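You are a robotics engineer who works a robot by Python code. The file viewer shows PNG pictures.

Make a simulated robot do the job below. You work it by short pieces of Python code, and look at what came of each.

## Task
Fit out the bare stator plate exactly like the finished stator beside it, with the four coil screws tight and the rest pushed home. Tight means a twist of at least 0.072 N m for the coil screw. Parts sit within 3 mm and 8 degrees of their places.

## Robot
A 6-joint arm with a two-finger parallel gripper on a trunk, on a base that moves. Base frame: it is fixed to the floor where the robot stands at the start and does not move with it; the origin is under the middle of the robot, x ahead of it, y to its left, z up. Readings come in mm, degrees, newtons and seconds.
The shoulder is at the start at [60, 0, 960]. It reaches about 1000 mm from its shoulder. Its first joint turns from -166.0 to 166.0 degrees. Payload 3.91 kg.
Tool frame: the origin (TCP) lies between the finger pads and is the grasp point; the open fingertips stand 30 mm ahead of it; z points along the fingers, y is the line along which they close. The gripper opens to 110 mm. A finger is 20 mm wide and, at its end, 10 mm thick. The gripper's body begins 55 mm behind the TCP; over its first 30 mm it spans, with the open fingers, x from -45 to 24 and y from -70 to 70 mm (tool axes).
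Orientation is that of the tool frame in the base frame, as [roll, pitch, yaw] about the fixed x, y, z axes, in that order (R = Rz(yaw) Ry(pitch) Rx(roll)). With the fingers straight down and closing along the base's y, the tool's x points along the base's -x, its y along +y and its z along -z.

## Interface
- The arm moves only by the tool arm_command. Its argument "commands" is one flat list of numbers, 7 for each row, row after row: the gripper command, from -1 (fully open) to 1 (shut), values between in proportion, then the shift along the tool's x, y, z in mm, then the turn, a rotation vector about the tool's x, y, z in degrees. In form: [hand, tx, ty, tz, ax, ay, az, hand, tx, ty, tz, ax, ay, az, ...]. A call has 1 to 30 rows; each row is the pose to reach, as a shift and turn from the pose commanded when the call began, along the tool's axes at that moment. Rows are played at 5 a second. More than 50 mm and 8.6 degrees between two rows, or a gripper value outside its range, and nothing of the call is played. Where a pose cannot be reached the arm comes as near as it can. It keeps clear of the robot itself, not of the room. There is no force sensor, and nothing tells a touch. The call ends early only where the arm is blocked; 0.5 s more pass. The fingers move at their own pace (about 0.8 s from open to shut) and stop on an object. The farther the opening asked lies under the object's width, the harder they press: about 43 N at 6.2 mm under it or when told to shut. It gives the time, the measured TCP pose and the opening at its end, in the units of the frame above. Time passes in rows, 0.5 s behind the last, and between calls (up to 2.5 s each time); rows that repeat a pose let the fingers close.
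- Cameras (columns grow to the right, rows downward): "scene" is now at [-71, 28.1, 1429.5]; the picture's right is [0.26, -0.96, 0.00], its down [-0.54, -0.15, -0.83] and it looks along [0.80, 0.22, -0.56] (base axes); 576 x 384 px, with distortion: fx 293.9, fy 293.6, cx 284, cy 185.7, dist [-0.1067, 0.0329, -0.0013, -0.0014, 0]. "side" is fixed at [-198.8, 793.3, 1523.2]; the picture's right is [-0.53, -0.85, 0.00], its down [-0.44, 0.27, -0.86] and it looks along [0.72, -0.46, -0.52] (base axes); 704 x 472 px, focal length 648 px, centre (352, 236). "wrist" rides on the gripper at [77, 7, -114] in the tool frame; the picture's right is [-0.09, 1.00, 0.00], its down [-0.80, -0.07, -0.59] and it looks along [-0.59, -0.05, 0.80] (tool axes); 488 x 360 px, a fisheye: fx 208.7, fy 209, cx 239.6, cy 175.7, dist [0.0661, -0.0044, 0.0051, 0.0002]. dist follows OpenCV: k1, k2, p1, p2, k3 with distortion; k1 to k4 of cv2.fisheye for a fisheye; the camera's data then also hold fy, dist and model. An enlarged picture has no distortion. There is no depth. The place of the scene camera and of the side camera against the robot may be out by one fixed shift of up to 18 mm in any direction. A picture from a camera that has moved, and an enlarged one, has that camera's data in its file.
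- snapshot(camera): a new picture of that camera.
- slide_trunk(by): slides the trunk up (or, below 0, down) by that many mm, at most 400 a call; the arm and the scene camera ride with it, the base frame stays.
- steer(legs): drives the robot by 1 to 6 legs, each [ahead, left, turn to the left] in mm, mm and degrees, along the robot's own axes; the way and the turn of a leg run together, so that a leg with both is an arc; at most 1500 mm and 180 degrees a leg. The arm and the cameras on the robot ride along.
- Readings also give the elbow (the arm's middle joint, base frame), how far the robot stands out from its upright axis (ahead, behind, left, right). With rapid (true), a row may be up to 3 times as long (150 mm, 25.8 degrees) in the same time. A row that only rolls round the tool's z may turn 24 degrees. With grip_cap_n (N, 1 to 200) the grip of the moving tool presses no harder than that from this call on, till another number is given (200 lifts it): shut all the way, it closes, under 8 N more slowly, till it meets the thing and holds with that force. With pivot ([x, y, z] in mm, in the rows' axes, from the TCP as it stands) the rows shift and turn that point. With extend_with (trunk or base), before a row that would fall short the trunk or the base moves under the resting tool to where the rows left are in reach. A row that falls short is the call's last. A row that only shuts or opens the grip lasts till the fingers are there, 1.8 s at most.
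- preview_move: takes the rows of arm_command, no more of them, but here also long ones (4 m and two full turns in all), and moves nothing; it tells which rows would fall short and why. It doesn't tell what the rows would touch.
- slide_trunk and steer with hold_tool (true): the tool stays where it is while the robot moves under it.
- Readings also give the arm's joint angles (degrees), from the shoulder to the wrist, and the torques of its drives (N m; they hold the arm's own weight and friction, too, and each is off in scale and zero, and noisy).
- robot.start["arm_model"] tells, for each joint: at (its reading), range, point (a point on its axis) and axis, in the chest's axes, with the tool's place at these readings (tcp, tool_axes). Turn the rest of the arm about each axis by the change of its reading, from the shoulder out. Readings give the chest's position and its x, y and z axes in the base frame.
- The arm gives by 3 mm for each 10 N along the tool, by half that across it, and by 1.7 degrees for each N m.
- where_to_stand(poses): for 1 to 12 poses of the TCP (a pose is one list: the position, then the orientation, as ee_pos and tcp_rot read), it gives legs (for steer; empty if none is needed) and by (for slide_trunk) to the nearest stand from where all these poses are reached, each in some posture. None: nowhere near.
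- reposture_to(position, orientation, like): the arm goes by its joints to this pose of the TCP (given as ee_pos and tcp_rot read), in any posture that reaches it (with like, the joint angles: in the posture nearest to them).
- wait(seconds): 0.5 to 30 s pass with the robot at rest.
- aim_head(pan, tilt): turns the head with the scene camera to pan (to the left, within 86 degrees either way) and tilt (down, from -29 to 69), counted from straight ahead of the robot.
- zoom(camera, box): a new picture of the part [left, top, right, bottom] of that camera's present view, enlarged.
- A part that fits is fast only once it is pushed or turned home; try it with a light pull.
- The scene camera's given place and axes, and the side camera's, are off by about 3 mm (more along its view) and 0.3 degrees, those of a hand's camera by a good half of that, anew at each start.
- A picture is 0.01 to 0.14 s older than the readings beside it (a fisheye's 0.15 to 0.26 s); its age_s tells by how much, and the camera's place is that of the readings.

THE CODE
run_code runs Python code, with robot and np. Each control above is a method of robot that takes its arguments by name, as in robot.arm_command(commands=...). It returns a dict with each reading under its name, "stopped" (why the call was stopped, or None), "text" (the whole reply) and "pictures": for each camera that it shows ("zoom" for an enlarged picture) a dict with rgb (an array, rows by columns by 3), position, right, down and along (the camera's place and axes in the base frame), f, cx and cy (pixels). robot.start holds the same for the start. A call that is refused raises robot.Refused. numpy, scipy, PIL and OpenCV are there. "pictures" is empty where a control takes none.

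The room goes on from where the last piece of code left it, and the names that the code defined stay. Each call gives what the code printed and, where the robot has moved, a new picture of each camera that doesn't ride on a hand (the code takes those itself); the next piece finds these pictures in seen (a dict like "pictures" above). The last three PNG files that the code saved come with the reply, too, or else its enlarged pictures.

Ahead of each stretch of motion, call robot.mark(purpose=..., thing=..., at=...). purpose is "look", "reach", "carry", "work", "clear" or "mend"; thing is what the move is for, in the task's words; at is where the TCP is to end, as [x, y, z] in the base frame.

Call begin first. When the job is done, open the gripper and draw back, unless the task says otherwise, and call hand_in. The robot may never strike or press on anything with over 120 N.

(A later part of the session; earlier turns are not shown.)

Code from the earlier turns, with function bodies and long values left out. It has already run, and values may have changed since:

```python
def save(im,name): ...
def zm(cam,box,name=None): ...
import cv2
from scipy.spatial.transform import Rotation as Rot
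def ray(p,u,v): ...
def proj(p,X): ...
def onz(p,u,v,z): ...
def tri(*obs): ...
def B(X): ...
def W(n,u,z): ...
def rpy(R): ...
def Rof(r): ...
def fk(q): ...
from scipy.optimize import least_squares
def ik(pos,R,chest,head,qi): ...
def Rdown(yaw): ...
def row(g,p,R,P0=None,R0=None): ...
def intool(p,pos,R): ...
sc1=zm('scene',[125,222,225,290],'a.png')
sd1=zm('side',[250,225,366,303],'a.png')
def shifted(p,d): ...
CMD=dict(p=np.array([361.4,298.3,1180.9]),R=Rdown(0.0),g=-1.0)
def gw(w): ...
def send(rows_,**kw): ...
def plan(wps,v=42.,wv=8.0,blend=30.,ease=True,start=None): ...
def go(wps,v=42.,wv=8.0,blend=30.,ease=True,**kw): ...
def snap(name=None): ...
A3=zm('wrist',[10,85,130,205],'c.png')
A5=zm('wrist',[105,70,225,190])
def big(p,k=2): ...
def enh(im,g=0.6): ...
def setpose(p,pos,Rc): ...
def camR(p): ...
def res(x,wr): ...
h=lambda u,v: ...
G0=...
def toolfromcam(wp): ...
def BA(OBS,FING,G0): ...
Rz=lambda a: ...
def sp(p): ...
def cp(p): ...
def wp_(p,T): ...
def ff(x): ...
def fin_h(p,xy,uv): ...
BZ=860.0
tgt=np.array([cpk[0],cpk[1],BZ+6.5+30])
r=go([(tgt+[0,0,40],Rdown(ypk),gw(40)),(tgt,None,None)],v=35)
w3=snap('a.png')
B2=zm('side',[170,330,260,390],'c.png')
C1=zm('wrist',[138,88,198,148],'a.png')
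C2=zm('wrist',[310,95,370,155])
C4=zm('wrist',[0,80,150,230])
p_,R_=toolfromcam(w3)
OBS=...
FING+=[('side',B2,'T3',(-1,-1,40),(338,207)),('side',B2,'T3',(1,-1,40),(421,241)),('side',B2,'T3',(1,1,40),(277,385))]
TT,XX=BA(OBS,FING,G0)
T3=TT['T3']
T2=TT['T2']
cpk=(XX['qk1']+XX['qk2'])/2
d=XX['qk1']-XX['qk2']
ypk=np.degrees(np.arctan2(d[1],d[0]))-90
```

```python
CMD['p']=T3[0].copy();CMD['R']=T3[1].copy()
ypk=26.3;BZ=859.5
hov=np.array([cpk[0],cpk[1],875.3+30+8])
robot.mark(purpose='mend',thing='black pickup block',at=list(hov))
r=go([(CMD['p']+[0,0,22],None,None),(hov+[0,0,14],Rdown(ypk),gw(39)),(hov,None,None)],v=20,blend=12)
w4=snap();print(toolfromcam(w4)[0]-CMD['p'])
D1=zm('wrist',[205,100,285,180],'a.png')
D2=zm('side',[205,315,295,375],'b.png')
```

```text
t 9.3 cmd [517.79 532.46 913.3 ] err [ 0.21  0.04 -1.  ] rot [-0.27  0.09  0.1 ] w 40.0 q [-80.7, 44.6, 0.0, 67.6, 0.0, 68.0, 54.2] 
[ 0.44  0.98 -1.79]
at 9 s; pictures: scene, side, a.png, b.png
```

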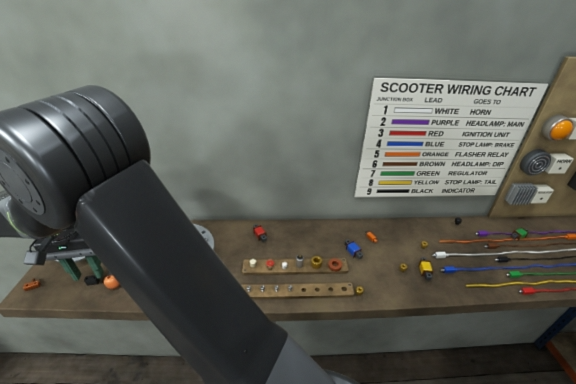

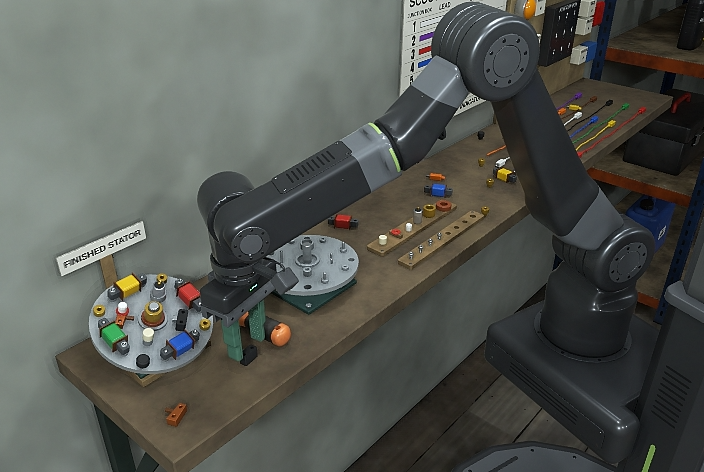

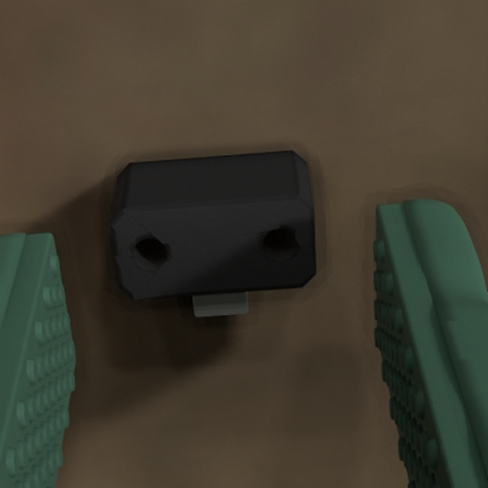

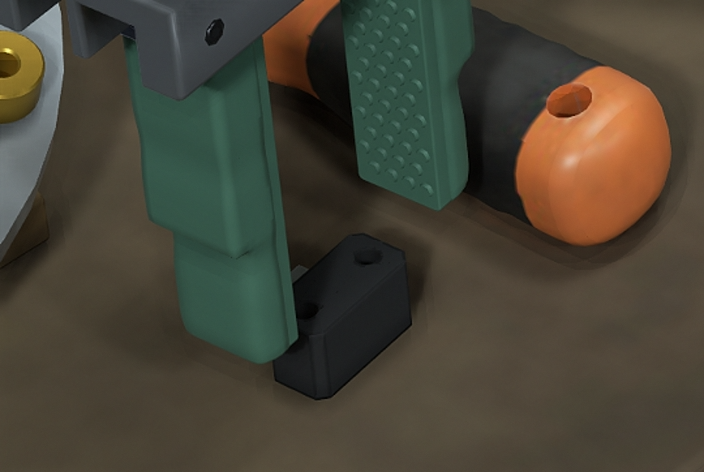

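```python
I3=(np.zeros(3),np.eye(3))
def tp(p): return wp_(p,I3)
T4=(CMD['p']+[.3,.5,-1.2],Rot.from_rotvec(np.radians([-.2,.05,.05])).as_matrix()@CMD['R'])
OBS+=[('T4',D1,'qk1',(281,243)),('T4',D1,'qk2',(151,251)),('side',D2,'qk2',(367,257))]
FING+=[('side',D2,'T4',(-1,-1,40),(359,177)),('side',D2,'T4',(1,-1,40),(440,211)),('side',D2,'T4',(1,1,40),(297,339))]
G0['T4']=(T4[0],T4[1],.7,.08)
TT,XX=BA(OBS,FING,G0);SIDE=TT['side'];SCN=TT['scene2'];T4=TT['T4']
for k in('qk1','qk2'): print(XX[k],T4[1].T@(XX[k]-T4[0]))
for uv in [(123,209),(298,198),(305,287),(135,298)]: print(onz(tp(D1),*uv,37.5))
```

```text
side [ 15.69  -2.38 -10.45  -0.13  -0.04   0.09]
scene1 [ 11.77  -2.91 -12.15  -0.19   0.14   0.34]
scene2 [ 10.75  -5.51 -12.41  -0.13   0.11   0.3 ]
T0 [ 0.02  0.24 -0.26 -0.   -0.   -0.  ]
T1 [ 0.19 -0.04  0.94 -0.03 -0.   -0.01]
T2 [-0.54 -0.04 -1.16  0.1   0.02  0.06]
T3 [-0.61 -0.55  0.79 -0.01 -0.02 -0.09]
T4 [ 0.94  0.39 -0.2   0.01 -0.01 -0.01]
  res scene1 cup [-0.09 -2.82]
  res side brt [-3.04 -1.07]
  res side qk1 [0.76 4.18]
  res T3 sG [-2.44  1.34]
  res T4 qk2 [-0.39  3.84]
fing [-0.59  0.23 -0.78  1.7   1.56 -0.86  0.14 -0.18 -1.22 -2.23 -0.27  1.55  0.7   1.19  1.42  0.07  2.51 -0.65 -0.29  1.09  1.26  0.55  0.67 -2.68
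 -4.41 -2.19 -4.78 -1.12 -3.63 -2.63]
[513.67 540.29 874.24] [ 1.64  8.7  37.64]
[521.08 523.99 875.5 ] [ 2.24 -9.2  36.43]
[  8.73 -12.19  37.5 ]
[ 8.27 11.11 37.5 ]
[-5.07 11.48 37.5 ]
[ -4.73 -12.26  37.5 ]
at 9 s; pictures: none, as the robot has not moved
```

```python
def tl(d): return CMD['p']+CMD['R']@np.array(d,float)
def hold(g,n=1,**kw): return send([(g,CMD['p'],CMD['R'])]*n,**kw)
tg=tl([1.3,-.4,16.5]);Rn=Rot.from_rotvec(np.radians([.2,-.05,0])).as_matrix()@CMD['R']
robot.mark(purpose='reach',thing='black pickup block',at=list(tg))
rows_=plan([(tg,Rn,None)],v=10)
r=send(rows_+[(1.0,tg,Rn)])
CMD['R']=Rdown(ypk)
w5=snap();print(toolfromcam(w5)[0]-CMD['p'])
E1=zm('wrist',[212,120,272,180],'a.png')
E2=zm('side',[205,315,295,375],'b.png')
```

```text
t 10.7 cmd [516.8  531.52 896.8 ] err [ 0.2   0.18 -0.7 ] rot [-0.07  0.23  0.1 ] w 27.5 q [-80.6, 45.5, 0.0, 69.0, 0.3, 65.3, 54.0] 
[ 0.61  2.2  -1.23]
at 11 s; pictures: scene, side, a.png, b.png
```

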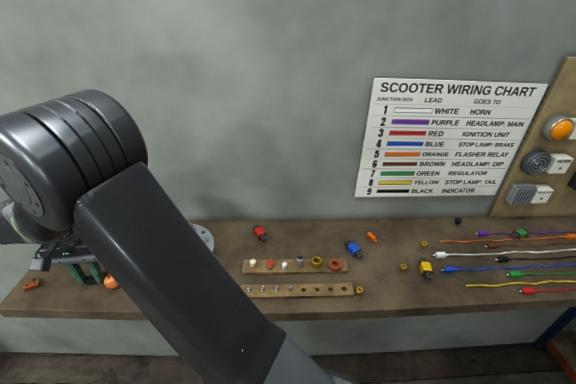

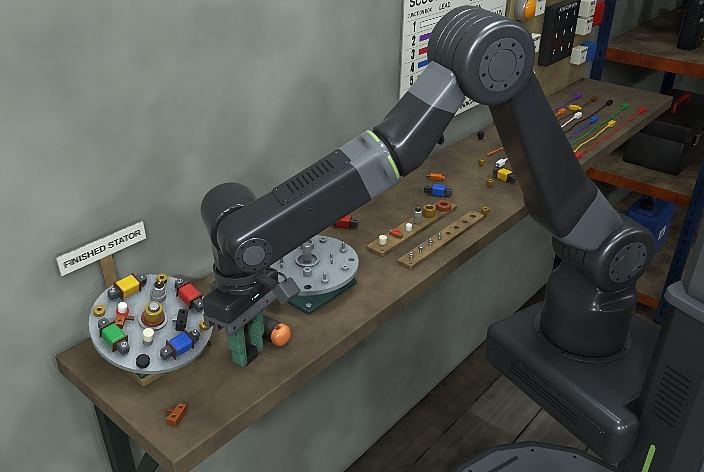

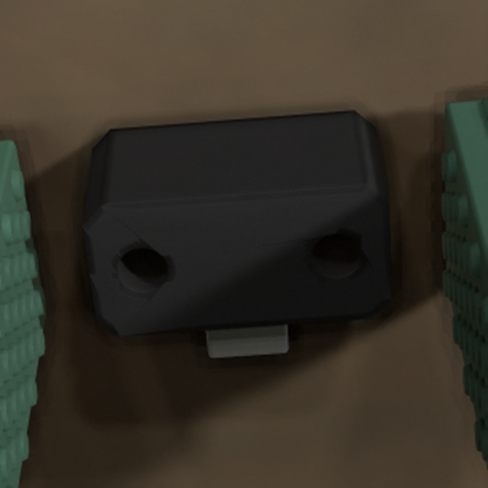

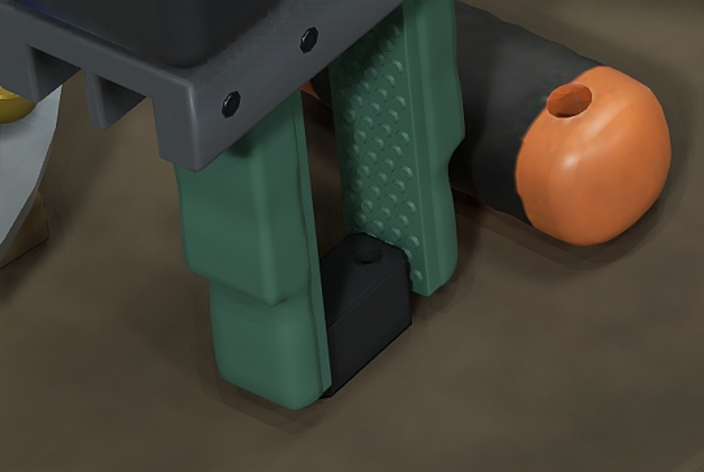

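```python
w5b=robot.snapshot(camera='wrist');print(w5b['text'][:300]);w5b=w5b['pictures']['wrist'];print(w5b['position'],w5['position'],w5b['age_s'])
E1=zm('wrist',[212,120,272,180]);save(enh(big(E1),.5),'a.png')
E2=zm('side',[205,315,295,375]);save(enh(big(E2),.6),'b.png')
```

```text
taken
[ 444.5  503.8 1010.3] [ 444.5  503.8 1010.3] 0.245
at 11 s; pictures: a.png, b.png
```

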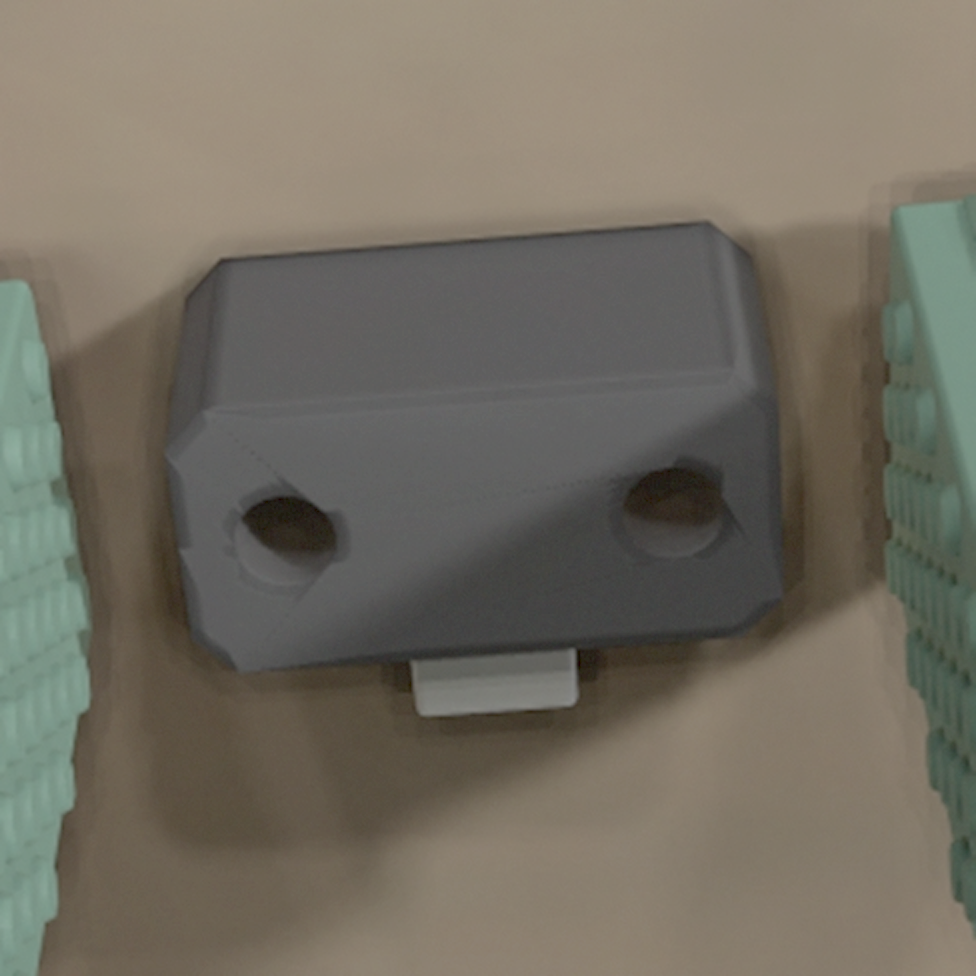

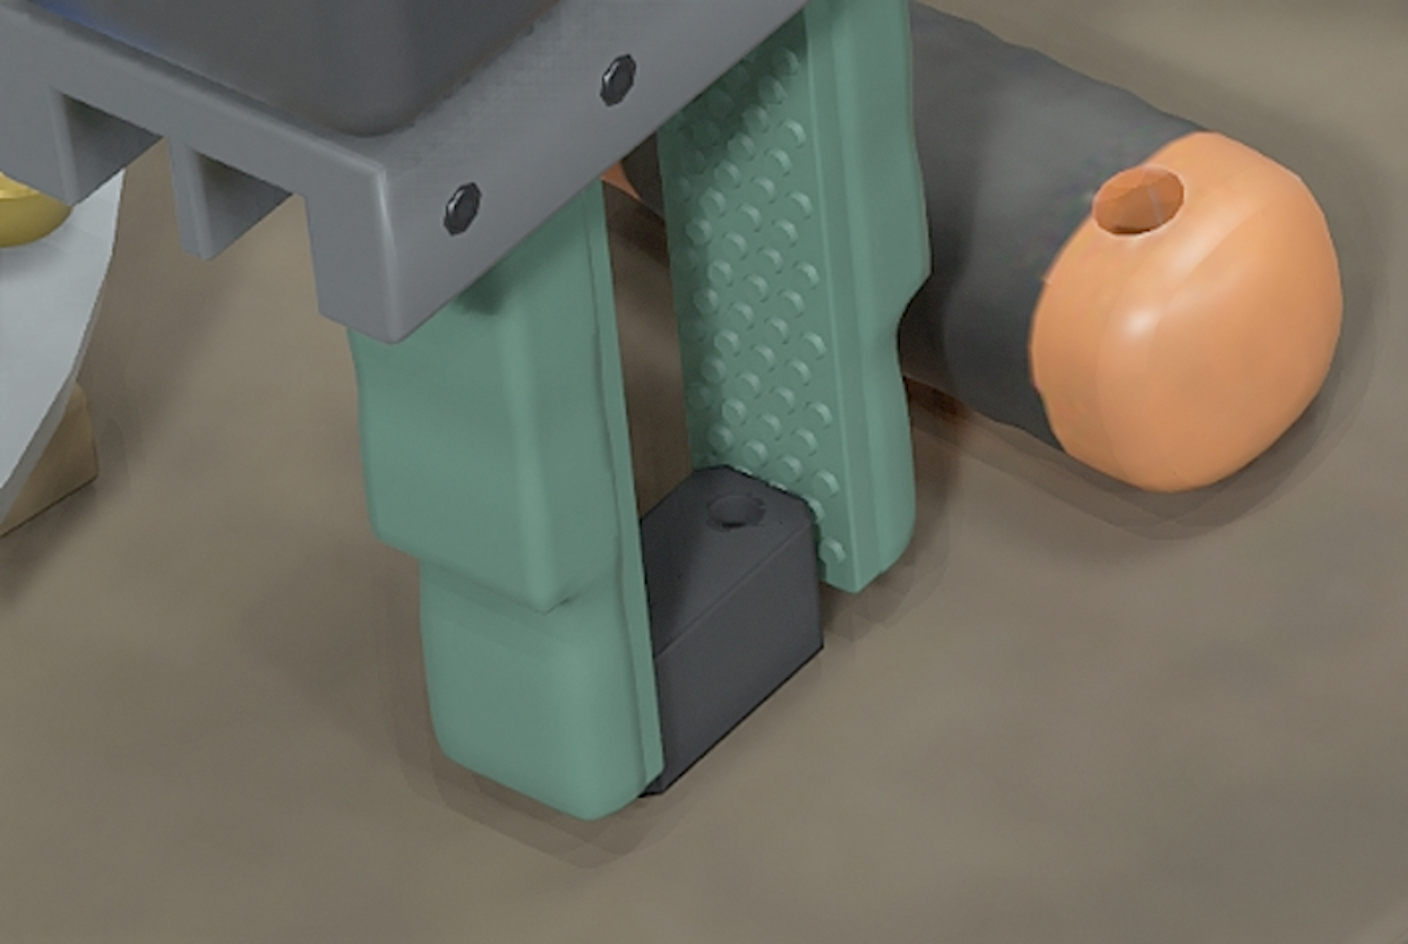

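```python
PL=dict(c=np.array([636.6,366.0,909.8]),yaw=-28.9)
def PW(x,y,z): return PL['c']+Rz(PL['yaw'])@np.array([x,y,z],float)
def go(wps,v=42.,wv=8.0,blend=30.,ease=True,settle=1,pre=(),post=(),**kw):
    rows_=list(pre)+plan(wps,v,wv,blend,ease,start=dict(g=pre[-1][0],p=pre[-1][1],R=pre[-1][2]) if len(pre) else None)
    rows_+=[rows_[-1]]*settle+list(post)
    k=int(np.ceil(len(rows_)/30));m=int(np.ceil(len(rows_)/k))
    for i in range(0,len(rows_),m):
        r=send(rows_[i:i+m],**kw)
        if r['stopped']:
            CMD['p']=np.array(r['ee_pos'],float);CMD['R']=Rof(r['tcp_rot']);break
    return r
hov=PW(0,-41,85)
robot.mark(purpose='carry',thing='black pickup block',at=list(PW(0,-41,36.5)))
r=go([(CMD['p']+[0,0,105],None,None),(hov+[0,0,5],Rdown(61.1),None),(hov,None,None)],pre=[(1.,CMD['p'],CMD['R'])],blend=45)
w6=snap('a.png');print(toolfromcam(w6)[0]-CMD['p'])
```

```text
t 13.2 cmd [616.79 330.11 994.8 ] err [-0.39 -0.81  0.7 ] rot [ 0.1   0.18 -0.  ] w 27.2 q [-62.7, 22.4, 0.0, 88.5, 0.3, 69.0, 1.5] 
[-0.81 -0.56 -0.51]
at 13 s; pictures: scene, side, a.png
```

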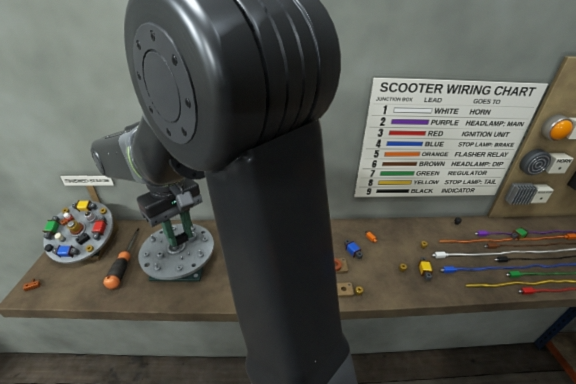

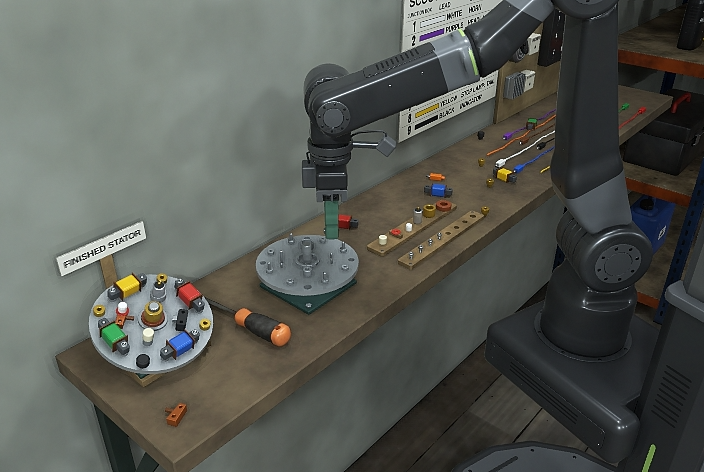

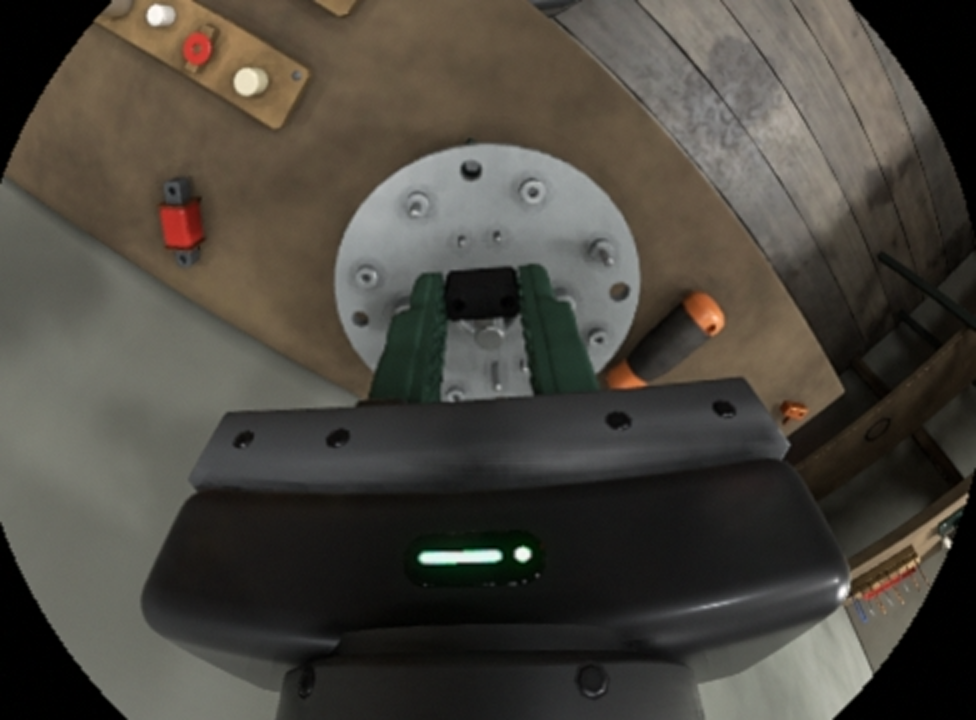

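```python
import time
def mosaic(cam,box,tile=80,k=6):
    l,t,r_,b=box;ny=int(np.ceil((b-t)/(tile-12)));nx=int(np.ceil((r_-l)/(tile-12)))
    base=robot.snapshot(camera=cam)['pictures'][cam];H,Wd=base['rgb'].shape[:2]
    ps_=[]
    for i in range(ny):
        for j in range(nx):
            cx=l+(j+.5)*(r_-l)/nx;cy=t+(i+.5)*(b-t)/ny
            x0=int(np.clip(round(cx-tile/2),0,Wd-tile));y0=int(np.clip(round(cy-tile/2),0,H-tile))
            ps_.append(zm(cam,[x0,y0,x0+tile,y0+tile]))
    f=base['f']*k;ex=[]
    for u,v in [(l,t),(r_,t),(l,b),(r_,b),((l+r_)/2,t),((l+r_)/2,b),(l,(t+b)/2),(r_,(t+b)/2)]:
        d=ray(base,u,v)[1];ex.append([d@base['right']/(d@base['along']),d@base['down']/(d@base['along'])])
    ex=np.array(ex)*f;lo=np.floor(ex.min(0));hi=np.ceil(ex.max(0));w_,h_=(hi-lo).astype(int)
    acc=np.zeros((h_,w_,3),np.float32);ws=np.zeros((h_,w_),np.float32)
    for p in ps_:
        s_=f/p['f'];hh,ww=p['rgb'].shape[:2]
        M=np.array([[s_,0,-lo[0]-s_*p['cx']+.5*s_-.5],[0,s_,-lo[1]-s_*p['cy']+.5*s_-.5]])
        wt=np.outer(np.minimum(np.arange(hh),np.arange(hh)[::-1]),np.minimum(np.arange(ww),np.arange(ww)[::-1])).astype(np.float32)**2
        wt=cv2.warpAffine(wt,M,(w_,h_));acc+=cv2.warpAffine(p['rgb'].astype(np.float32),M,(w_,h_),flags=cv2.INTER_CUBIC,borderMode=cv2.BORDER_REPLICATE)*wt[...,None];ws+=wt
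    out={a:ps_[0][a] for a in('position','right','down','along')}
    out.update(f=f,cx=-lo[0],cy=-lo[1],rgb=np.clip(acc/np.maximum(ws,1e-3)[...,None],0,255).astype(np.uint8));return out
t0=time.time();M6=mosaic('wrist',[160,65,325,200]);print(time.time()-t0,M6['rgb'].shape)
save(enh(M6['rgb'],.8),'a.png')
H1=zm('wrist',[212,120,272,180]);save(enh(big(H1),.45),'b.png')
H2=zm('side',[275,195,385,285],'c.png');H3=zm('scene',[130,215,226,290])
```

```text
7.897355556488037 (910, 1125, 3)
at 13 s; pictures: a.png, b.png, c.png
```

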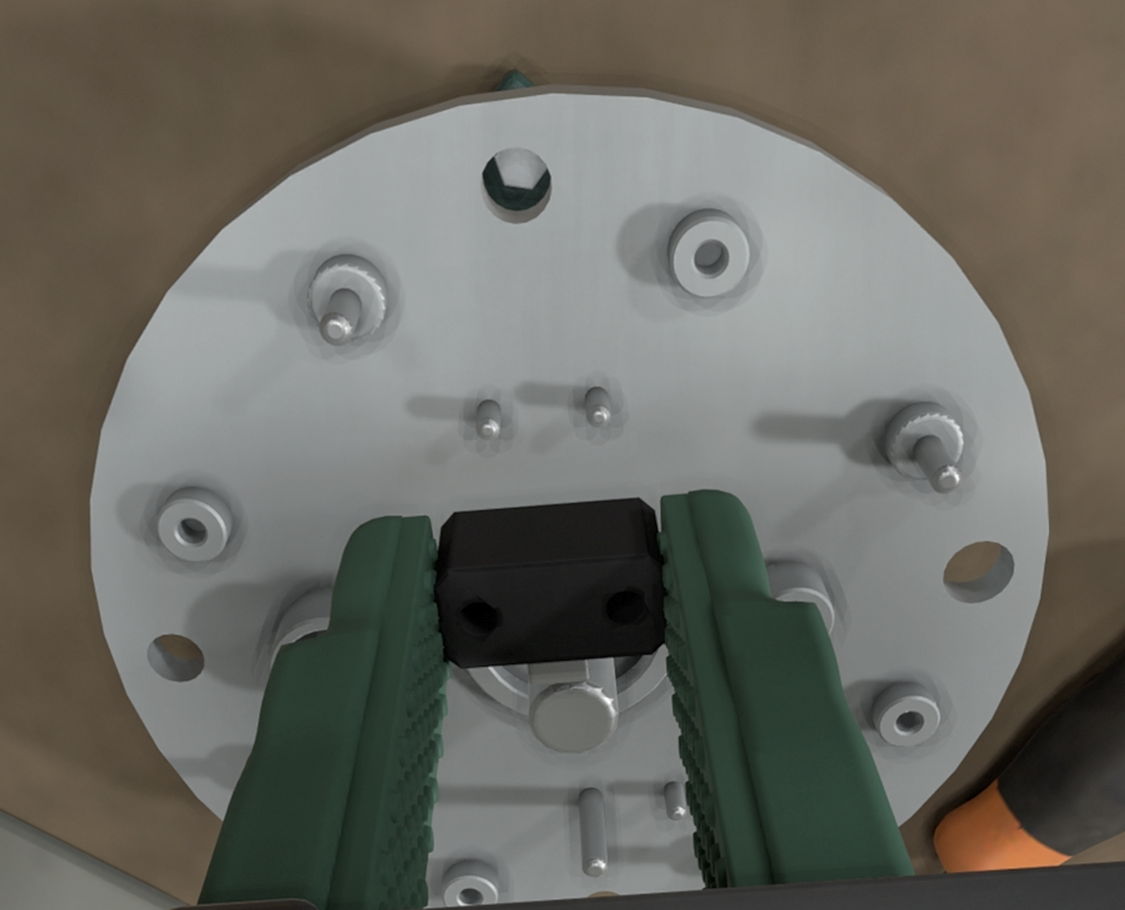

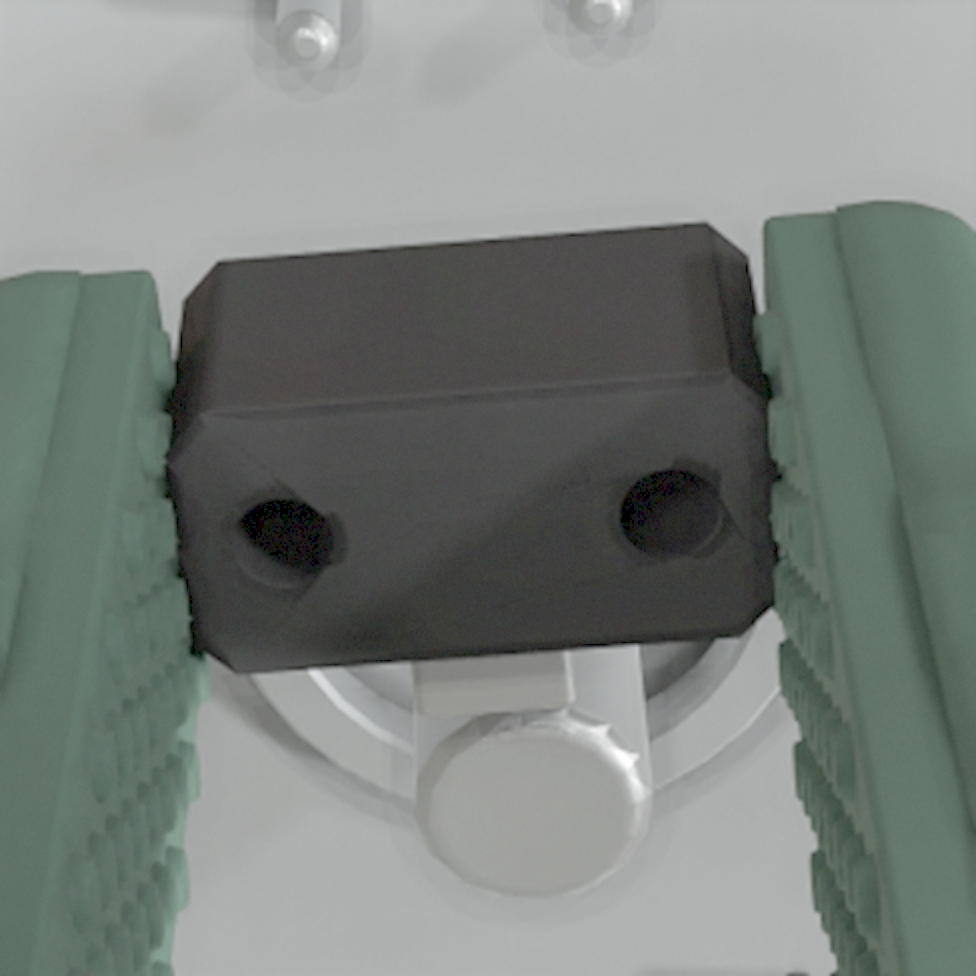

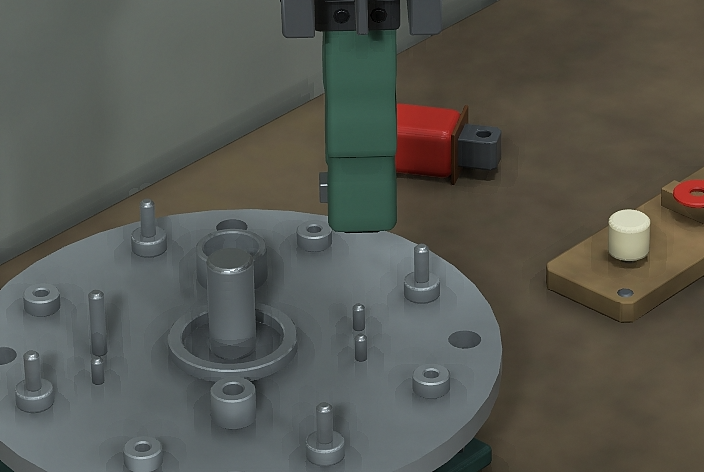

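```python
from scipy.ndimage import map_coordinates,gaussian_filter
def pp(p,X):
    X=np.asarray(X,float)-p['position'];z=X@p['along']
    return np.stack([p['cx']+p['f']*(X@p['right'])/z,p['cy']+p['f']*(X@p['down'])/z],-1)
def circ(c,r,n=28,a0=0,a1=360):
    a=np.radians(np.linspace(a0,a1,n,endpoint=(a1-a0<360)));c=np.array(c,float)
    return c+r*np.stack([np.cos(a),np.sin(a),0*a],1),np.stack([-np.sin(a),np.cos(a),0*a],1)
def seg(A,B_,n=8,m=.1):
    A=np.array(A,float);B_=np.array(B_,float);t=np.linspace(m,1-m,n)[:,None]
    return A+t*(B_-A),np.tile((B_-A)/np.linalg.norm(B_-A),(n,1))
def azto(cam,c): return np.degrees(np.arctan2(cam[1]-c[1],cam[0]-c[0]))
def sil(cam,c,r,z0,z1,n=6):
    d=np.hypot(cam[0]-c[0],cam[1]-c[1]);al=np.degrees(np.arccos(min(r/d,1)));az=azto(cam,c);o=[]
    for sg in(-1,1):
        a=np.radians(az+sg*al);x,y=c[0]+r*np.cos(a),c[1]+r*np.sin(a);o.append(seg((x,y,z0),(x,y,z1),n,0))
    return cat(o)
def cat(l): return np.vstack([a for a,b in l]),np.vstack([b for a,b in l])
def imgf(p):
    if '_f' not in p: p['_f']=gaussian_filter(np.sqrt(p['rgb'].astype(np.float32)/255.)*255,(.7,.7,0))
    return p['_f']
def findedges(p,X,Tn,R,minc=2.0,avoid=None):
    uv=pp(p,X);t=pp(p,X+.01*Tn)-uv;t/=np.linalg.norm(t,axis=1)[:,None]+1e-12;n=np.stack([t[:,1],-t[:,0]],1)
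    s=np.arange(-R-3,R+3.01,.5);im=imgf(p);H,Wd=im.shape[:2];prof=0
    for k in(-1.2,0,1.2):
        q=uv[:,None,:]+s[None,:,None]*n[:,None,:]+k*t[:,None,:]-.5
        prof=prof+np.stack([map_coordinates(im[...,c],[q[...,1],q[...,0]],order=1,mode='nearest') for c in range(3)],-1)/3
    g=np.linalg.norm(np.gradient(prof,.5,axis=1),axis=2)/np.sqrt(3)
    pk=(g>=np.roll(g,1,1))&(g>=np.roll(g,-1,1))&(np.abs(s)<=R)[None]
    sc=g*pk*np.exp(-.5*(s/(R*.8))**2)[None];i=sc.argmax(1).clip(6,len(s)-7);j=np.arange(len(X))
    a,b,c=g[j,i-1],g[j,i],g[j,i+1];off=s[i]+.5*np.clip(.5*(a-c)/(a-2*b+c-1e-9),-1,1)
    ok=(sc.max(1)>0)&(b>minc)&(uv[:,0]>R+3)&(uv[:,0]<Wd-R-3)&(uv[:,1]>R+3)&(uv[:,1]<H-R-3)
    if avoid is not None: ok&=~avoid(prof[j,i-6]**2/255,prof[j,i+6]**2/255,uv)
    return uv+off[:,None]*n,n,ok*np.sqrt(np.clip(b/8,.15,1))
def isgreen(c): return (c[:,1]>c[:,0]*1.25+3)&(c[:,1]>c[:,2]*1.02)
def av_finger(a,b,uv): return isgreen(a)|isgreen(b)
def efit(model,x0,prior=None,Rs=(8,5,3,2),avoid=av_finger,minc=2.0,fs=.6):
    """model(x)-> list of (posed picture, X, T[, avoid])"""
    x=np.array(x0,float)
    for R in Rs:
        M=model(x);E=[findedges(m[0],m[1],m[2],R,minc,m[3] if len(m)>3 else avoid) for m in M]
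        def f(x):
            o=[((pp(m[0],m[1])-e[0])*e[1]).sum(1)*e[2] for m,e in zip(model(x),E)]
            return np.concatenate(o)
        r0=f(x);wt=np.ones(len(r0))
        for it in range(4):
            r0=f(x);wt=1/np.sqrt(1+(r0/(fs*max(1,R/3)))**2) if (it or R<=5) else wt
            s=least_squares(lambda x:np.r_[f(x)*wt,prior(x) if prior else []],x,max_nfev=3,x_scale='jac');x=s.x
    r0=f(x);w_=np.concatenate([e[2] for e in E]);J=s.jac
    try: sd=np.sqrt(np.diag(np.linalg.inv(J.T@J)))
    except Exception: sd=x*np.nan
    return x,dict(E=E,M=model(x),med=np.median(np.abs(r0[w_>0]/w_[w_>0])),n=int((w_>0).sum()),sd=sd)
def overlay(p,sets,k=1,g=.7,crop=None,edges=None):
    im=enh(cv2.resize(p['rgb'],None,fx=k,fy=k,interpolation=cv2.INTER_CUBIC),g).copy()
    for X,col in sets:
        for u,v in np.atleast_2d(pp(p,X)):
            if abs(u)<5000 and abs(v)<5000: cv2.circle(im,(int((u*k-.5)*16),int((v*k-.5)*16)),18,col,-1,cv2.LINE_AA,4)
    if crop: im=im[int(crop[1]*k):int(crop[3]*k),int(crop[0]*k):int(crop[2]*k)]
    return im
def toplate(T): # tool pose world -> plate frame
    return Rz(-PL['yaw'])@(T[0]-PL['c']),Rz(-PL['yaw'])@T[1]
def pert(T,x): return T[0]+x[:3],Rot.from_rotvec(np.radians(x[3:6])).as_matrix()@T[1]
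p_,R_=toolfromcam(w6);T6=((p_+np.array(r['ee_pos'])+CMD['p'])/3,Rot.from_matrix([R_,Rof(r['tcp_rot'])]).mean().as_matrix());r6=r
for k,a in dict(hF=(517,186),hG=(979,572),hC=(176,658),sB=(710,258),sR=(192,530),sG=(908,721),sY=(469,894),pR=(336,329),pB=(948,478),k1=(600,414),k2=(489,428),a1=(596,867),a2=(677,811),shaft=(574,718)).items(): OBS.append(('T6',M6,k,a))
OBS=[o for o in OBS if o[0]!='T4' and o[2] not in('cup','qk1','qk2')];FING=[f for f in FING if f[2]!='T4'];G0.pop('T4');G0['T6']=(*T6,.6,.08)
TT,XX=BA(OBS,FING,G0);SIDE=TT['side'];SCN=TT['scene2'];T6=TT['T6']
c=(XX['hG']+XX['hF']+XX['hL']+XX['hC'])/4
for k in ['hG','hF','hC','hL','sB','sR','sY','sG','pB','pR','pY','pG','k1','k2','a1','a2','shaft','felt']: print(k,Rz(-PL['yaw'])@(XX[k]-PL['c']))
print([np.hypot(*(Rz(-PL['yaw'])@(onz(wp_(M6,T6),u,v,PL['c'][2])-PL['c']))[:2]) for u,v in [(91,497),(1047,462),(1049,530),(554,93),(648,97)]])
print([azto(Rz(-PL['yaw'])@(onz(wp_(M6,T6),u,v,PL['c'][2])-PL['c']),(0,0)) for u,v in [(91,497),(92,567),(1047,462),(1049,530),(554,93),(648,97)]])
```

```text
side [15.68 -2.64 -9.87 -0.1   0.03  0.11]
scene1 [ 12.54  -3.99 -12.76  -0.22   0.16   0.39]
scene2 [ 11.48  -6.39 -12.86  -0.14   0.14   0.35]
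T0 [-0.22  0.1  -0.25 -0.    0.    0.  ]
T1 [ 0.04 -0.06  0.57 -0.03  0.   -0.01]
T2 [-0.28 -0.15 -2.25  0.13  0.03  0.08]
T3 [-0.29 -0.46 -0.42 -0.02 -0.02 -0.01]
T6 [ 0.52  0.48  3.61  0.09  0.02 -0.99]
  res side brt [-3.17 -1.07]
  res T3 sG [-2.81  0.72]
fing [-0.59  0.05 -0.83  1.62  1.46 -0.89 -0.02 -0.22 -1.1  -2.22 -0.23  1.6   1.    1.14  1.28  0.08  2.36 -0.63 -1.33  0.6   0.17  0.03 -0.04 -3.13]
hG [-75.09  -0.79  -1.17]
hF [  0.97 -74.77  -1.28]
hC [74.92  0.97 -0.65]
hL [ 2.18 75.5  -3.43]
sB [-27.08 -62.78   4.45]
sR [ 63.   -26.89   4.19]
sY [27.46 63.17  4.07]
sG [-62.91  27.57   3.92]
pB [-62.26 -28.66  16.97]
pR [ 28.86 -62.17  17.06]
pY [62.21 28.94 17.02]
pG [-28.83  62.51  17.01]
k1 [ -8.57 -41.04   6.72]
k2 [  9.48 -40.68   6.85]
a1 [-0.71 43.14 21.08]
a2 [-17.57  43.01   6.58]
shaft [ 0.02  0.21 32.09]
felt [-40.31  -0.33   9.58]
[np.float64(86.72975464845638), np.float64(86.79512371795), np.float64(86.53916324309985), np.float64(86.98710720361711), np.float64(86.99665293297595)]
[np.float64(-22.332490568334105), np.float64(-13.161871011634055), np.float64(-165.4750312268647), np.float64(-174.23018588819662), np.float64(-93.81246475685553), np.float64(-102.75136887319162)]
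at 13 s; pictures: none, as the robot has not moved
```

```python
o,d=ray(H1,353.5,111);print(proj(M6,o+200*d), proj(w6,o+200*d)*2)
o,d=ray(H1,218/2,262/2);print(proj(M6,o+200*d), proj(w6,o+200*d)*2)
print(r6['ee_pos'],r6['tcp_rot'],toolfromcam(w6)[0],rpy(toolfromcam(w6)[1]),TT['T6'][0],rpy(TT['T6'][1]))
for k in ['hF','hG','hC','sB','sR','sG','k1','k2','shaft']:
    o=[o for o in OBS if o[0]=='T6' and o[2]==k][0];print(k,o[3],proj(wp_(M6,G0['T6']),XX[k]),proj(w6,ray(M6,*o[3])[0]+200*ray(M6,*o[3])[1])*2)
print(pp(sp(H2),np.array([G0['T6'][0]+G0['T6'][1]@[sx*9.8,sy,30] for sx,sy in[(-1,14),(1,14),(-1,22),(1,22)]])))
```

```text
[638.58 497.17] [511.31 266.1 ]
[453.77 512.29] [450.45 270.96]
[616.4, 329.3, 995.5] [179.8, 0.0, -118.9] [615.97 329.54 994.29] [ 179.68    0.09 -118.89] [616.91 330.13 998.47] [ 179.68    0.12 -119.89]
hF (517, 186) [520.4  196.32] [471.58 170.75]
hG (979, 572) [979.29 592.86] [619.93 292.2 ]
hC (176, 658) [166.46 665.74] [360.35 319.47]
sB (710, 258) [714.52 273.03] [533.06 192.4 ]
sR (192, 530) [185.02 537.83] [366.1  278.09]
sG (908, 721) [904.57 740.99] [598.79 339.99]
k1 (600, 414) [600.24 428.3 ] [498.45 239.52]
k2 (489, 428) [487.74 440.42] [462.16 243.92]
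shaft (574, 718) [569.15 734.96] [490.17 338.74]
[[329.56 218.02]
 [392.38 216.39]
 [330.06 231.25]
 [393.3  229.6 ]]
at 13 s; pictures: none, as the robot has not moved
```

```python
r=robot.wait(seconds=0.5);print(r['clock'],r['ee_pos'],r['tcp_rot'],r['joint angles'])
w6b=snap();print(w6b['position'],w6['position'])
M6old=M6
M6=mosaic('wrist',[160,65,325,200]);save(enh(M6['rgb'],.8),'a.png')
H2b=zm('side',[275,195,385,285]);print(np.abs(H2b['rgb'].astype(int)-H2['rgb']).mean(),np.abs(M6['rgb'].astype(int)-M6old['rgb']).mean())
save(np.hstack([H2['rgb'][:260,280:440],H2b['rgb'][:260,280:440]]),'b.png')
```

```text
13.7 [616.2, 329.6, 995.5] [179.8, 0.2, -119.0] [-62.8, 22.4, 0.0, 88.5, 0.3, 69.0, 1.6]
[ 572.6  263.4 1108.8] [ 572.9  263.  1108.7]
1.1393309418335902 8.919260887260887
at 14 s; pictures: scene, side, a.png, b.png
```

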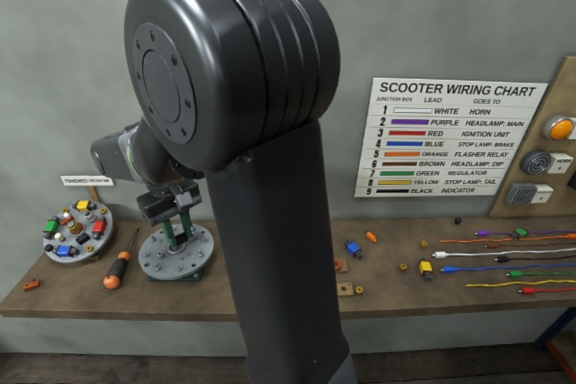

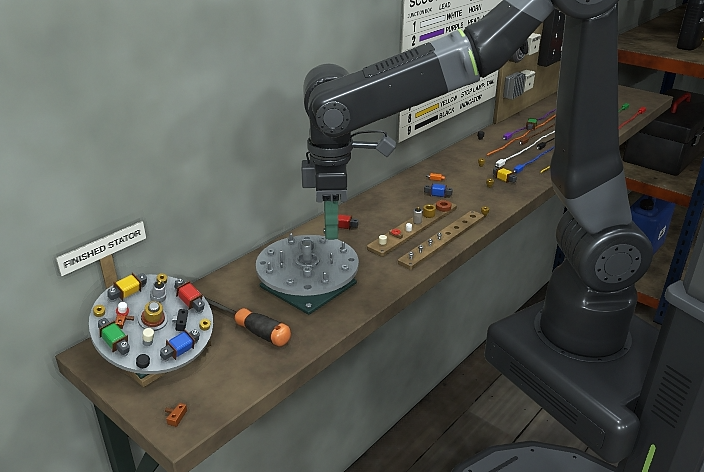

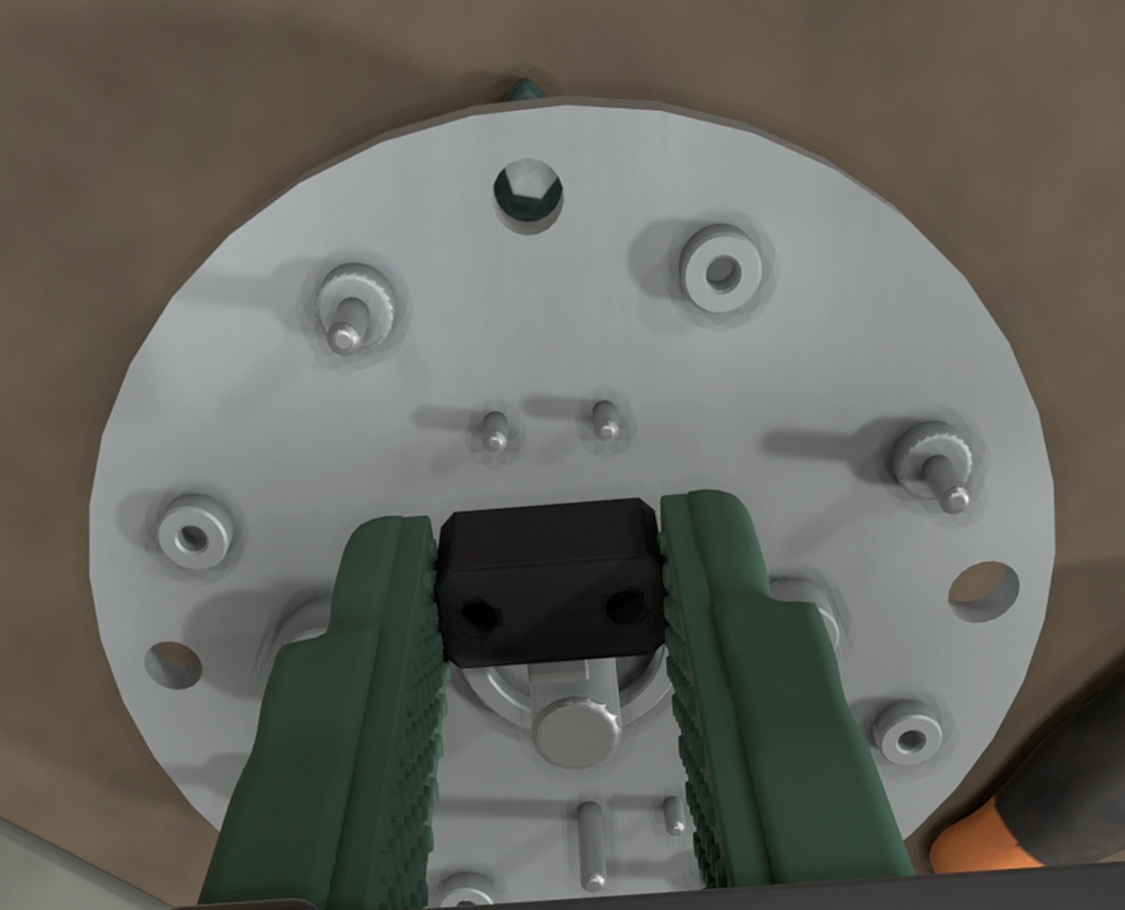

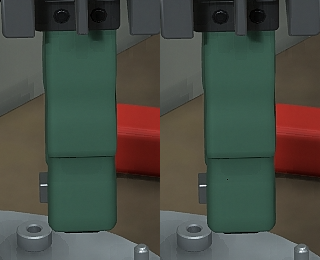

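```python
OBS=[o for o in OBS if o[0]!='T6']
for k,a in dict(hF=(528.5,197),hG=(984,592),hC=(173.5,665),sB=(722.5,273),sR=(193,538),sG=(911,740),pR=(344,339),pB=(957.5,499),k1=(608.5,428),k2=(496,440),a1=(595.5,882),a2=(676,827),shaft=(576,734)).items(): OBS.append(('T6',M6,k,a))
OBS=[(('Tw2' if o[0]=='T2' else 'Tw3' if o[0]=='T3' else o[0]),)+o[1:] for o in OBS]
G0['Tw2']=(*G0['T2'][:2],5,.5);G0['Tw3']=(*G0['T3'][:2],3,.3)
TT,XX=BA(OBS,FING,G0);SIDE=TT['side'];SCN=TT['scene2'];T6=TT['T6']
for k in ['hG','hF','hC','hL','sB','sR','sY','sG','pB','pR','pY','pG','k1','k2','a1','a2','shaft','felt']: print(k,Rz(-PL['yaw'])@(XX[k]-PL['c']))
print(XX['br1'],XX['br2'],XX['brb'])
save(enh(cv2.resize(H2b['rgb'][190:472,0:520],None,fx=2.4,fy=2.4,interpolation=cv2.INTER_CUBIC)),'a.png')
```

```text
side [16.29 -6.03 -9.47  0.13  0.01  0.18]
scene1 [ 10.19  -1.5  -13.17  -0.26   0.05   0.21]
scene2 [  8.96  -3.86 -13.01  -0.18   0.     0.19]
T0 [ 0.06  0.05 -0.01  0.   -0.   -0.  ]
T1 [ 0.   -0.02  0.11 -0.    0.   -0.01]
T2 [-1.07  0.03 -0.78  0.01  0.02 -0.  ]
T3 [-0.08 -0.2   0.04 -0.01 -0.01 -0.  ]
T6 [ 0.61  0.14  0.52  0.04  0.01 -0.08]
Tw2 [-0.2  -0.28 -2.03  0.34 -0.03  0.1 ]
Tw3 [-0.14 -0.06  0.18  0.08 -0.17  0.02]
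  res side brt [-3.2  -1.09]
  res Tw3 sG [-2.46  0.31]
fing [-0.17 -0.79 -0.31  0.84  0.44  0.05  0.05  0.   -0.81 -3.45  0.07  0.36  0.48  1.08 -0.41  0.    0.79 -0.73 -0.92  1.21  0.58  0.55  0.1  -1.98]
hG [-75.62  -0.17  -0.81]
hF [  0.16 -74.01  -1.32]
hC [74.27  1.61 -0.74]
hL [ 0.9  75.94 -2.6 ]
sB [-27.93 -62.05   4.54]
sR [ 62.23 -26.15   4.19]
sY [26.29 63.78  4.88]
sG [-63.56  28.09   4.4 ]
pB [-62.96 -27.96  17.27]
pR [ 28.04 -61.4   17.01]
pY [60.92 29.51 17.46]
pG [-29.4   62.93  17.39]
k1 [ -9.42 -40.33   6.87]
k2 [  8.65 -39.99   6.92]
a1 [-1.48 43.56 21.39]
a2 [-18.1   43.57   6.89]
shaft [-0.58  0.78 32.26]
felt [-41.01   0.24   9.87]
[457.14 665.82 870.22] [468.06 653.06 870.19] [447.66 667.03 859.05]
at 14 s; pictures: a.png
```

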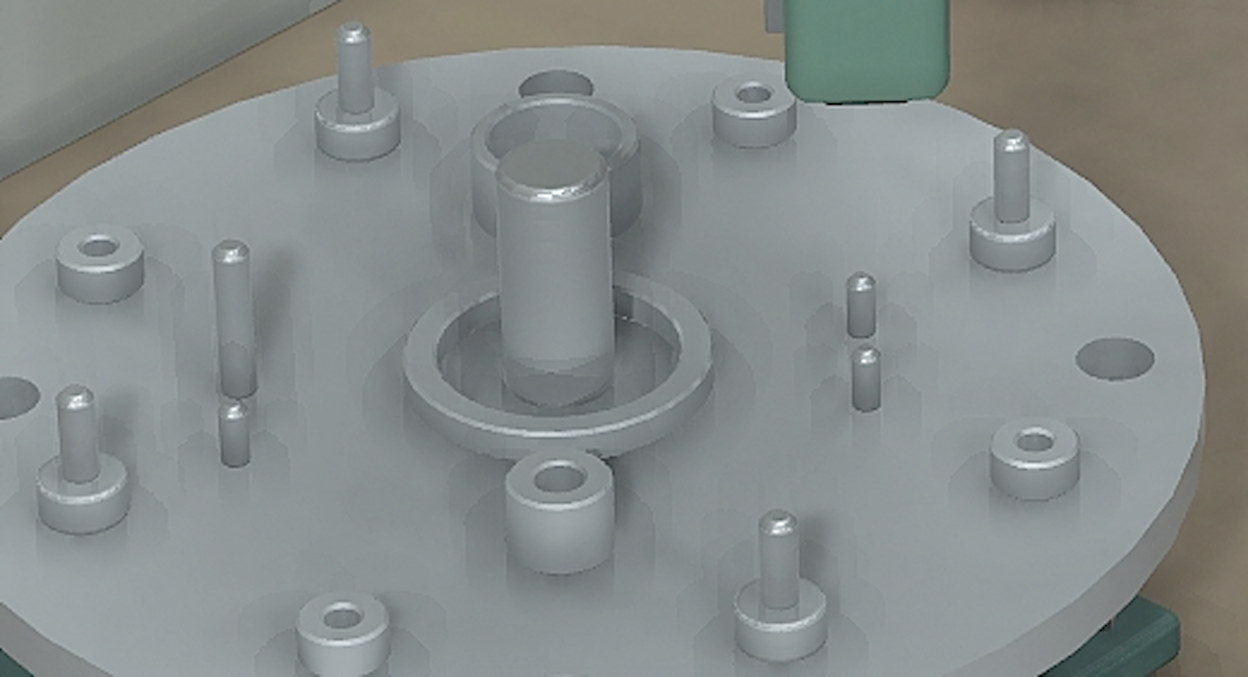

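```python
PL=dict(c=PW(-.6,.8,-1.2),yaw=-28.2)
D=dict(R=87.,rh=75.,hr=5.3,hg=6.3,ba=62.6,bb=28.0,bh=5.8,br=6.0,sr=2.4,pr=2.4,ph=18.5,kr=1.95,ky=-41.,kx=9.,ay=43.,a1x=0.,a2x=-17.,ar=2.45,shr=7.5,fx=-40.5,fh=11.,fr=7.,fi=3.5,ro=21.,ri=17.,rz=4.,cx=43.,ch=12.,co=12.,ci=9.5)
def plate_prims(cam,D,skip=()):
    o={}
    a=np.radians(4.5+9*np.arange(41));V=np.stack([D['R']*np.cos(a),D['R']*np.sin(a),0*a],1);rim=[]
    for i in range(40):
        m=(V[i]+V[i+1])/2;front=(cam[:2]-m[:2])@m[:2]/np.linalg.norm(m[:2])
        if front<-2 or front>40: rim.append(seg(V[i],V[i+1],3,.17))
    o['rim']=rim
    for k,(x,y) in dict(hC=(1,0),hL=(0,1),hG=(-1,0),hF=(0,-1)).items(): o[k]=[circ((D['rh']*x,D['rh']*y,0),D['hg'] if k=='hG' else D['hr'],20)]
    A,Bb=D['ba'],D['bb']
    for k,c in dict(sY=(Bb,A),sG=(-A,Bb),sB=(-Bb,-A),sR=(A,-Bb)).items():
        az=azto(cam,c);o[k]=[circ((*c,D['bh']),D['sr'],14),circ((*c,D['bh']-.3),D['br'],10,az+100,az+260),circ((*c,0),D['br'],8,az-70,az+70)]
    for k,c in dict(pY=(A,Bb),pG=(-Bb,A),pB=(-A,-Bb),pR=(Bb,-A)).items():
        az=azto(cam,c);o[k]=[sil(cam,c,D['pr'],8,16,4),circ((*c,0),D['br'],8,az-70,az+70)]
    for k,c,r_,z1 in [('k1',(-D['kx'],D['ky']),D['kr'],6),('k2',(D['kx'],D['ky']),D['kr'],6),('a2',(D['a2x'],D['ay']),D['kr'],6),('a1',(D['a1x'],D['ay']),D['ar'],20)]:
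        az=azto(cam,c);o[k]=[sil(cam,c,r_,1,z1,4),circ((*c,0),r_,5,az-60,az+60)]
    o['shaft']=[sil(cam,(0,0),D['shr'],8,31,8)]
    c=(D['fx'],0);az=azto(cam,c);o['felt']=[circ((*c,D['fh']),D['fi'],14),circ((*c,0),D['fr'],8,az-70,az+70),sil(cam,c,D['fr'],1,9,4)]
    az=azto(cam,(0,0));o['ring']=[circ((0,0,0),D['ro'],14,az-75,az+75),circ((0,0,D['rz']),D['ri'],18,az-110,az+110)]
    c=(D['cx'],0);az=azto(cam,c);o['cup']=[circ((*c,0),D['co'],10,az-70,az+70),circ((*c,D['ch']),D['ci'],20),sil(cam,c,D['co'],1,10,4)]
    return {k:cat(v) for k,v in o.items() if k not in skip}
def inplate(p,c=None,yaw=None):
    c=PL['c'] if c is None else c;R=Rz(-(PL['yaw'] if yaw is None else yaw))
    return setpose(p,R@(p['position']-c),R@np.stack([p['right'],p['down'],p['along']],1))
for p in (M6,M6old,sd1,sc1,A3): imgf(p)
keys=list(D);views=[(M6,T6,1,('felt','ring','cup','hL','pY','pG','sY')),(sd1,SIDE,0,('hC',)),(M6old,TT['T6'],1,('felt','ring','cup','hL','pY','pG','sY')),(A3,TT['Tw2'],1,('hC','cup'))]
views[2]=(M6old,pert(T6,np.array([0,0,3.2,0,0,-.9])),1,views[2][3]);views.pop(2)
cams0=[inplate(wp_(p,T) if iw else setpose(p,*T))['position'] for p,T,iw,sk in views]
def model(x):
    Dd=dict(zip(keys,x[:len(keys)]));o=[];y=x[len(keys):]
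    for i,(p,T,iw,sk) in enumerate(views):
        T_=pert(T,y[4+6*i:10+6*i]);q=inplate(wp_(p,T_) if iw else setpose(p,*T_),PL['c']+y[:3],PL['yaw']+y[3])
        o.append((q,*cat(list(plate_prims(cams0[i],Dd,sk).values()))))
    return o
x0=np.r_[[D[k] for k in keys],np.zeros(4+6*len(views))]
sg=np.r_[np.ones(len(keys))*1.0,[3,3,3,2],[.3]*3,[.08]*3,[.7]*3,[.03]*3,[2]*3,[.3]*3]
t0=time.time();x,inf=efit(model,x0,lambda x:(x-x0)/sg*.5,Rs=(5,3,2.5));print(time.time()-t0,inf['med'],inf['n'])
print({k:round(v,2) for k,v in zip(keys,x)});print(x[len(keys):])
save(overlay(inf['M'][0][0],[(inf['M'][0][1],(255,0,0))]),'a.png');save(overlay(inf['M'][1][0],[(inf['M'][1][1],(255,0,0))],k=2),'b.png')
```

```text
47.31068301200867 0.16039213629992133 1311
{'R': np.float64(86.86), 'rh': np.float64(74.84), 'hr': np.float64(5.29), 'hg': np.float64(6.27), 'ba': np.float64(62.46), 'bb': np.float64(27.88), 'bh': np.float64(5.51), 'br': np.float64(5.87), 'sr': np.float64(2.32), 'pr': np.float64(2.44), 'ph': np.float64(18.5), 'kr': np.float64(1.95), 'ky': np.float64(-40.89), 'kx': np.float64(8.99), 'ay': np.float64(42.93), 'a1x': np.float64(0.01), 'a2x': np.float64(-16.97), 'ar': np.float64(2.44), 'shr': np.float64(7.52), 'fx': np.float64(-40.02), 'fh': np.float64(10.56), 'fr': np.float64(6.96), 'fi': np.float64(3.2), 'ro': np.float64(20.86), 'ri': np.float64(16.42), 'rz': np.float64(4.55), 'cx': np.float64(43.49), 'ch': np.float64(11.06), 'co': np.float64(11.76), 'ci': np.float64(9.26)}
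[-0.28 -0.13  0.74 -0.01 -0.04 -0.13  0.05  0.04  0.12  0.02  0.27  0.73 -0.31 -0.13  0.02  0.02 -0.19  0.01 -0.06 -0.18  0.19 -0.04]
at 14 s; pictures: a.png, b.png
```

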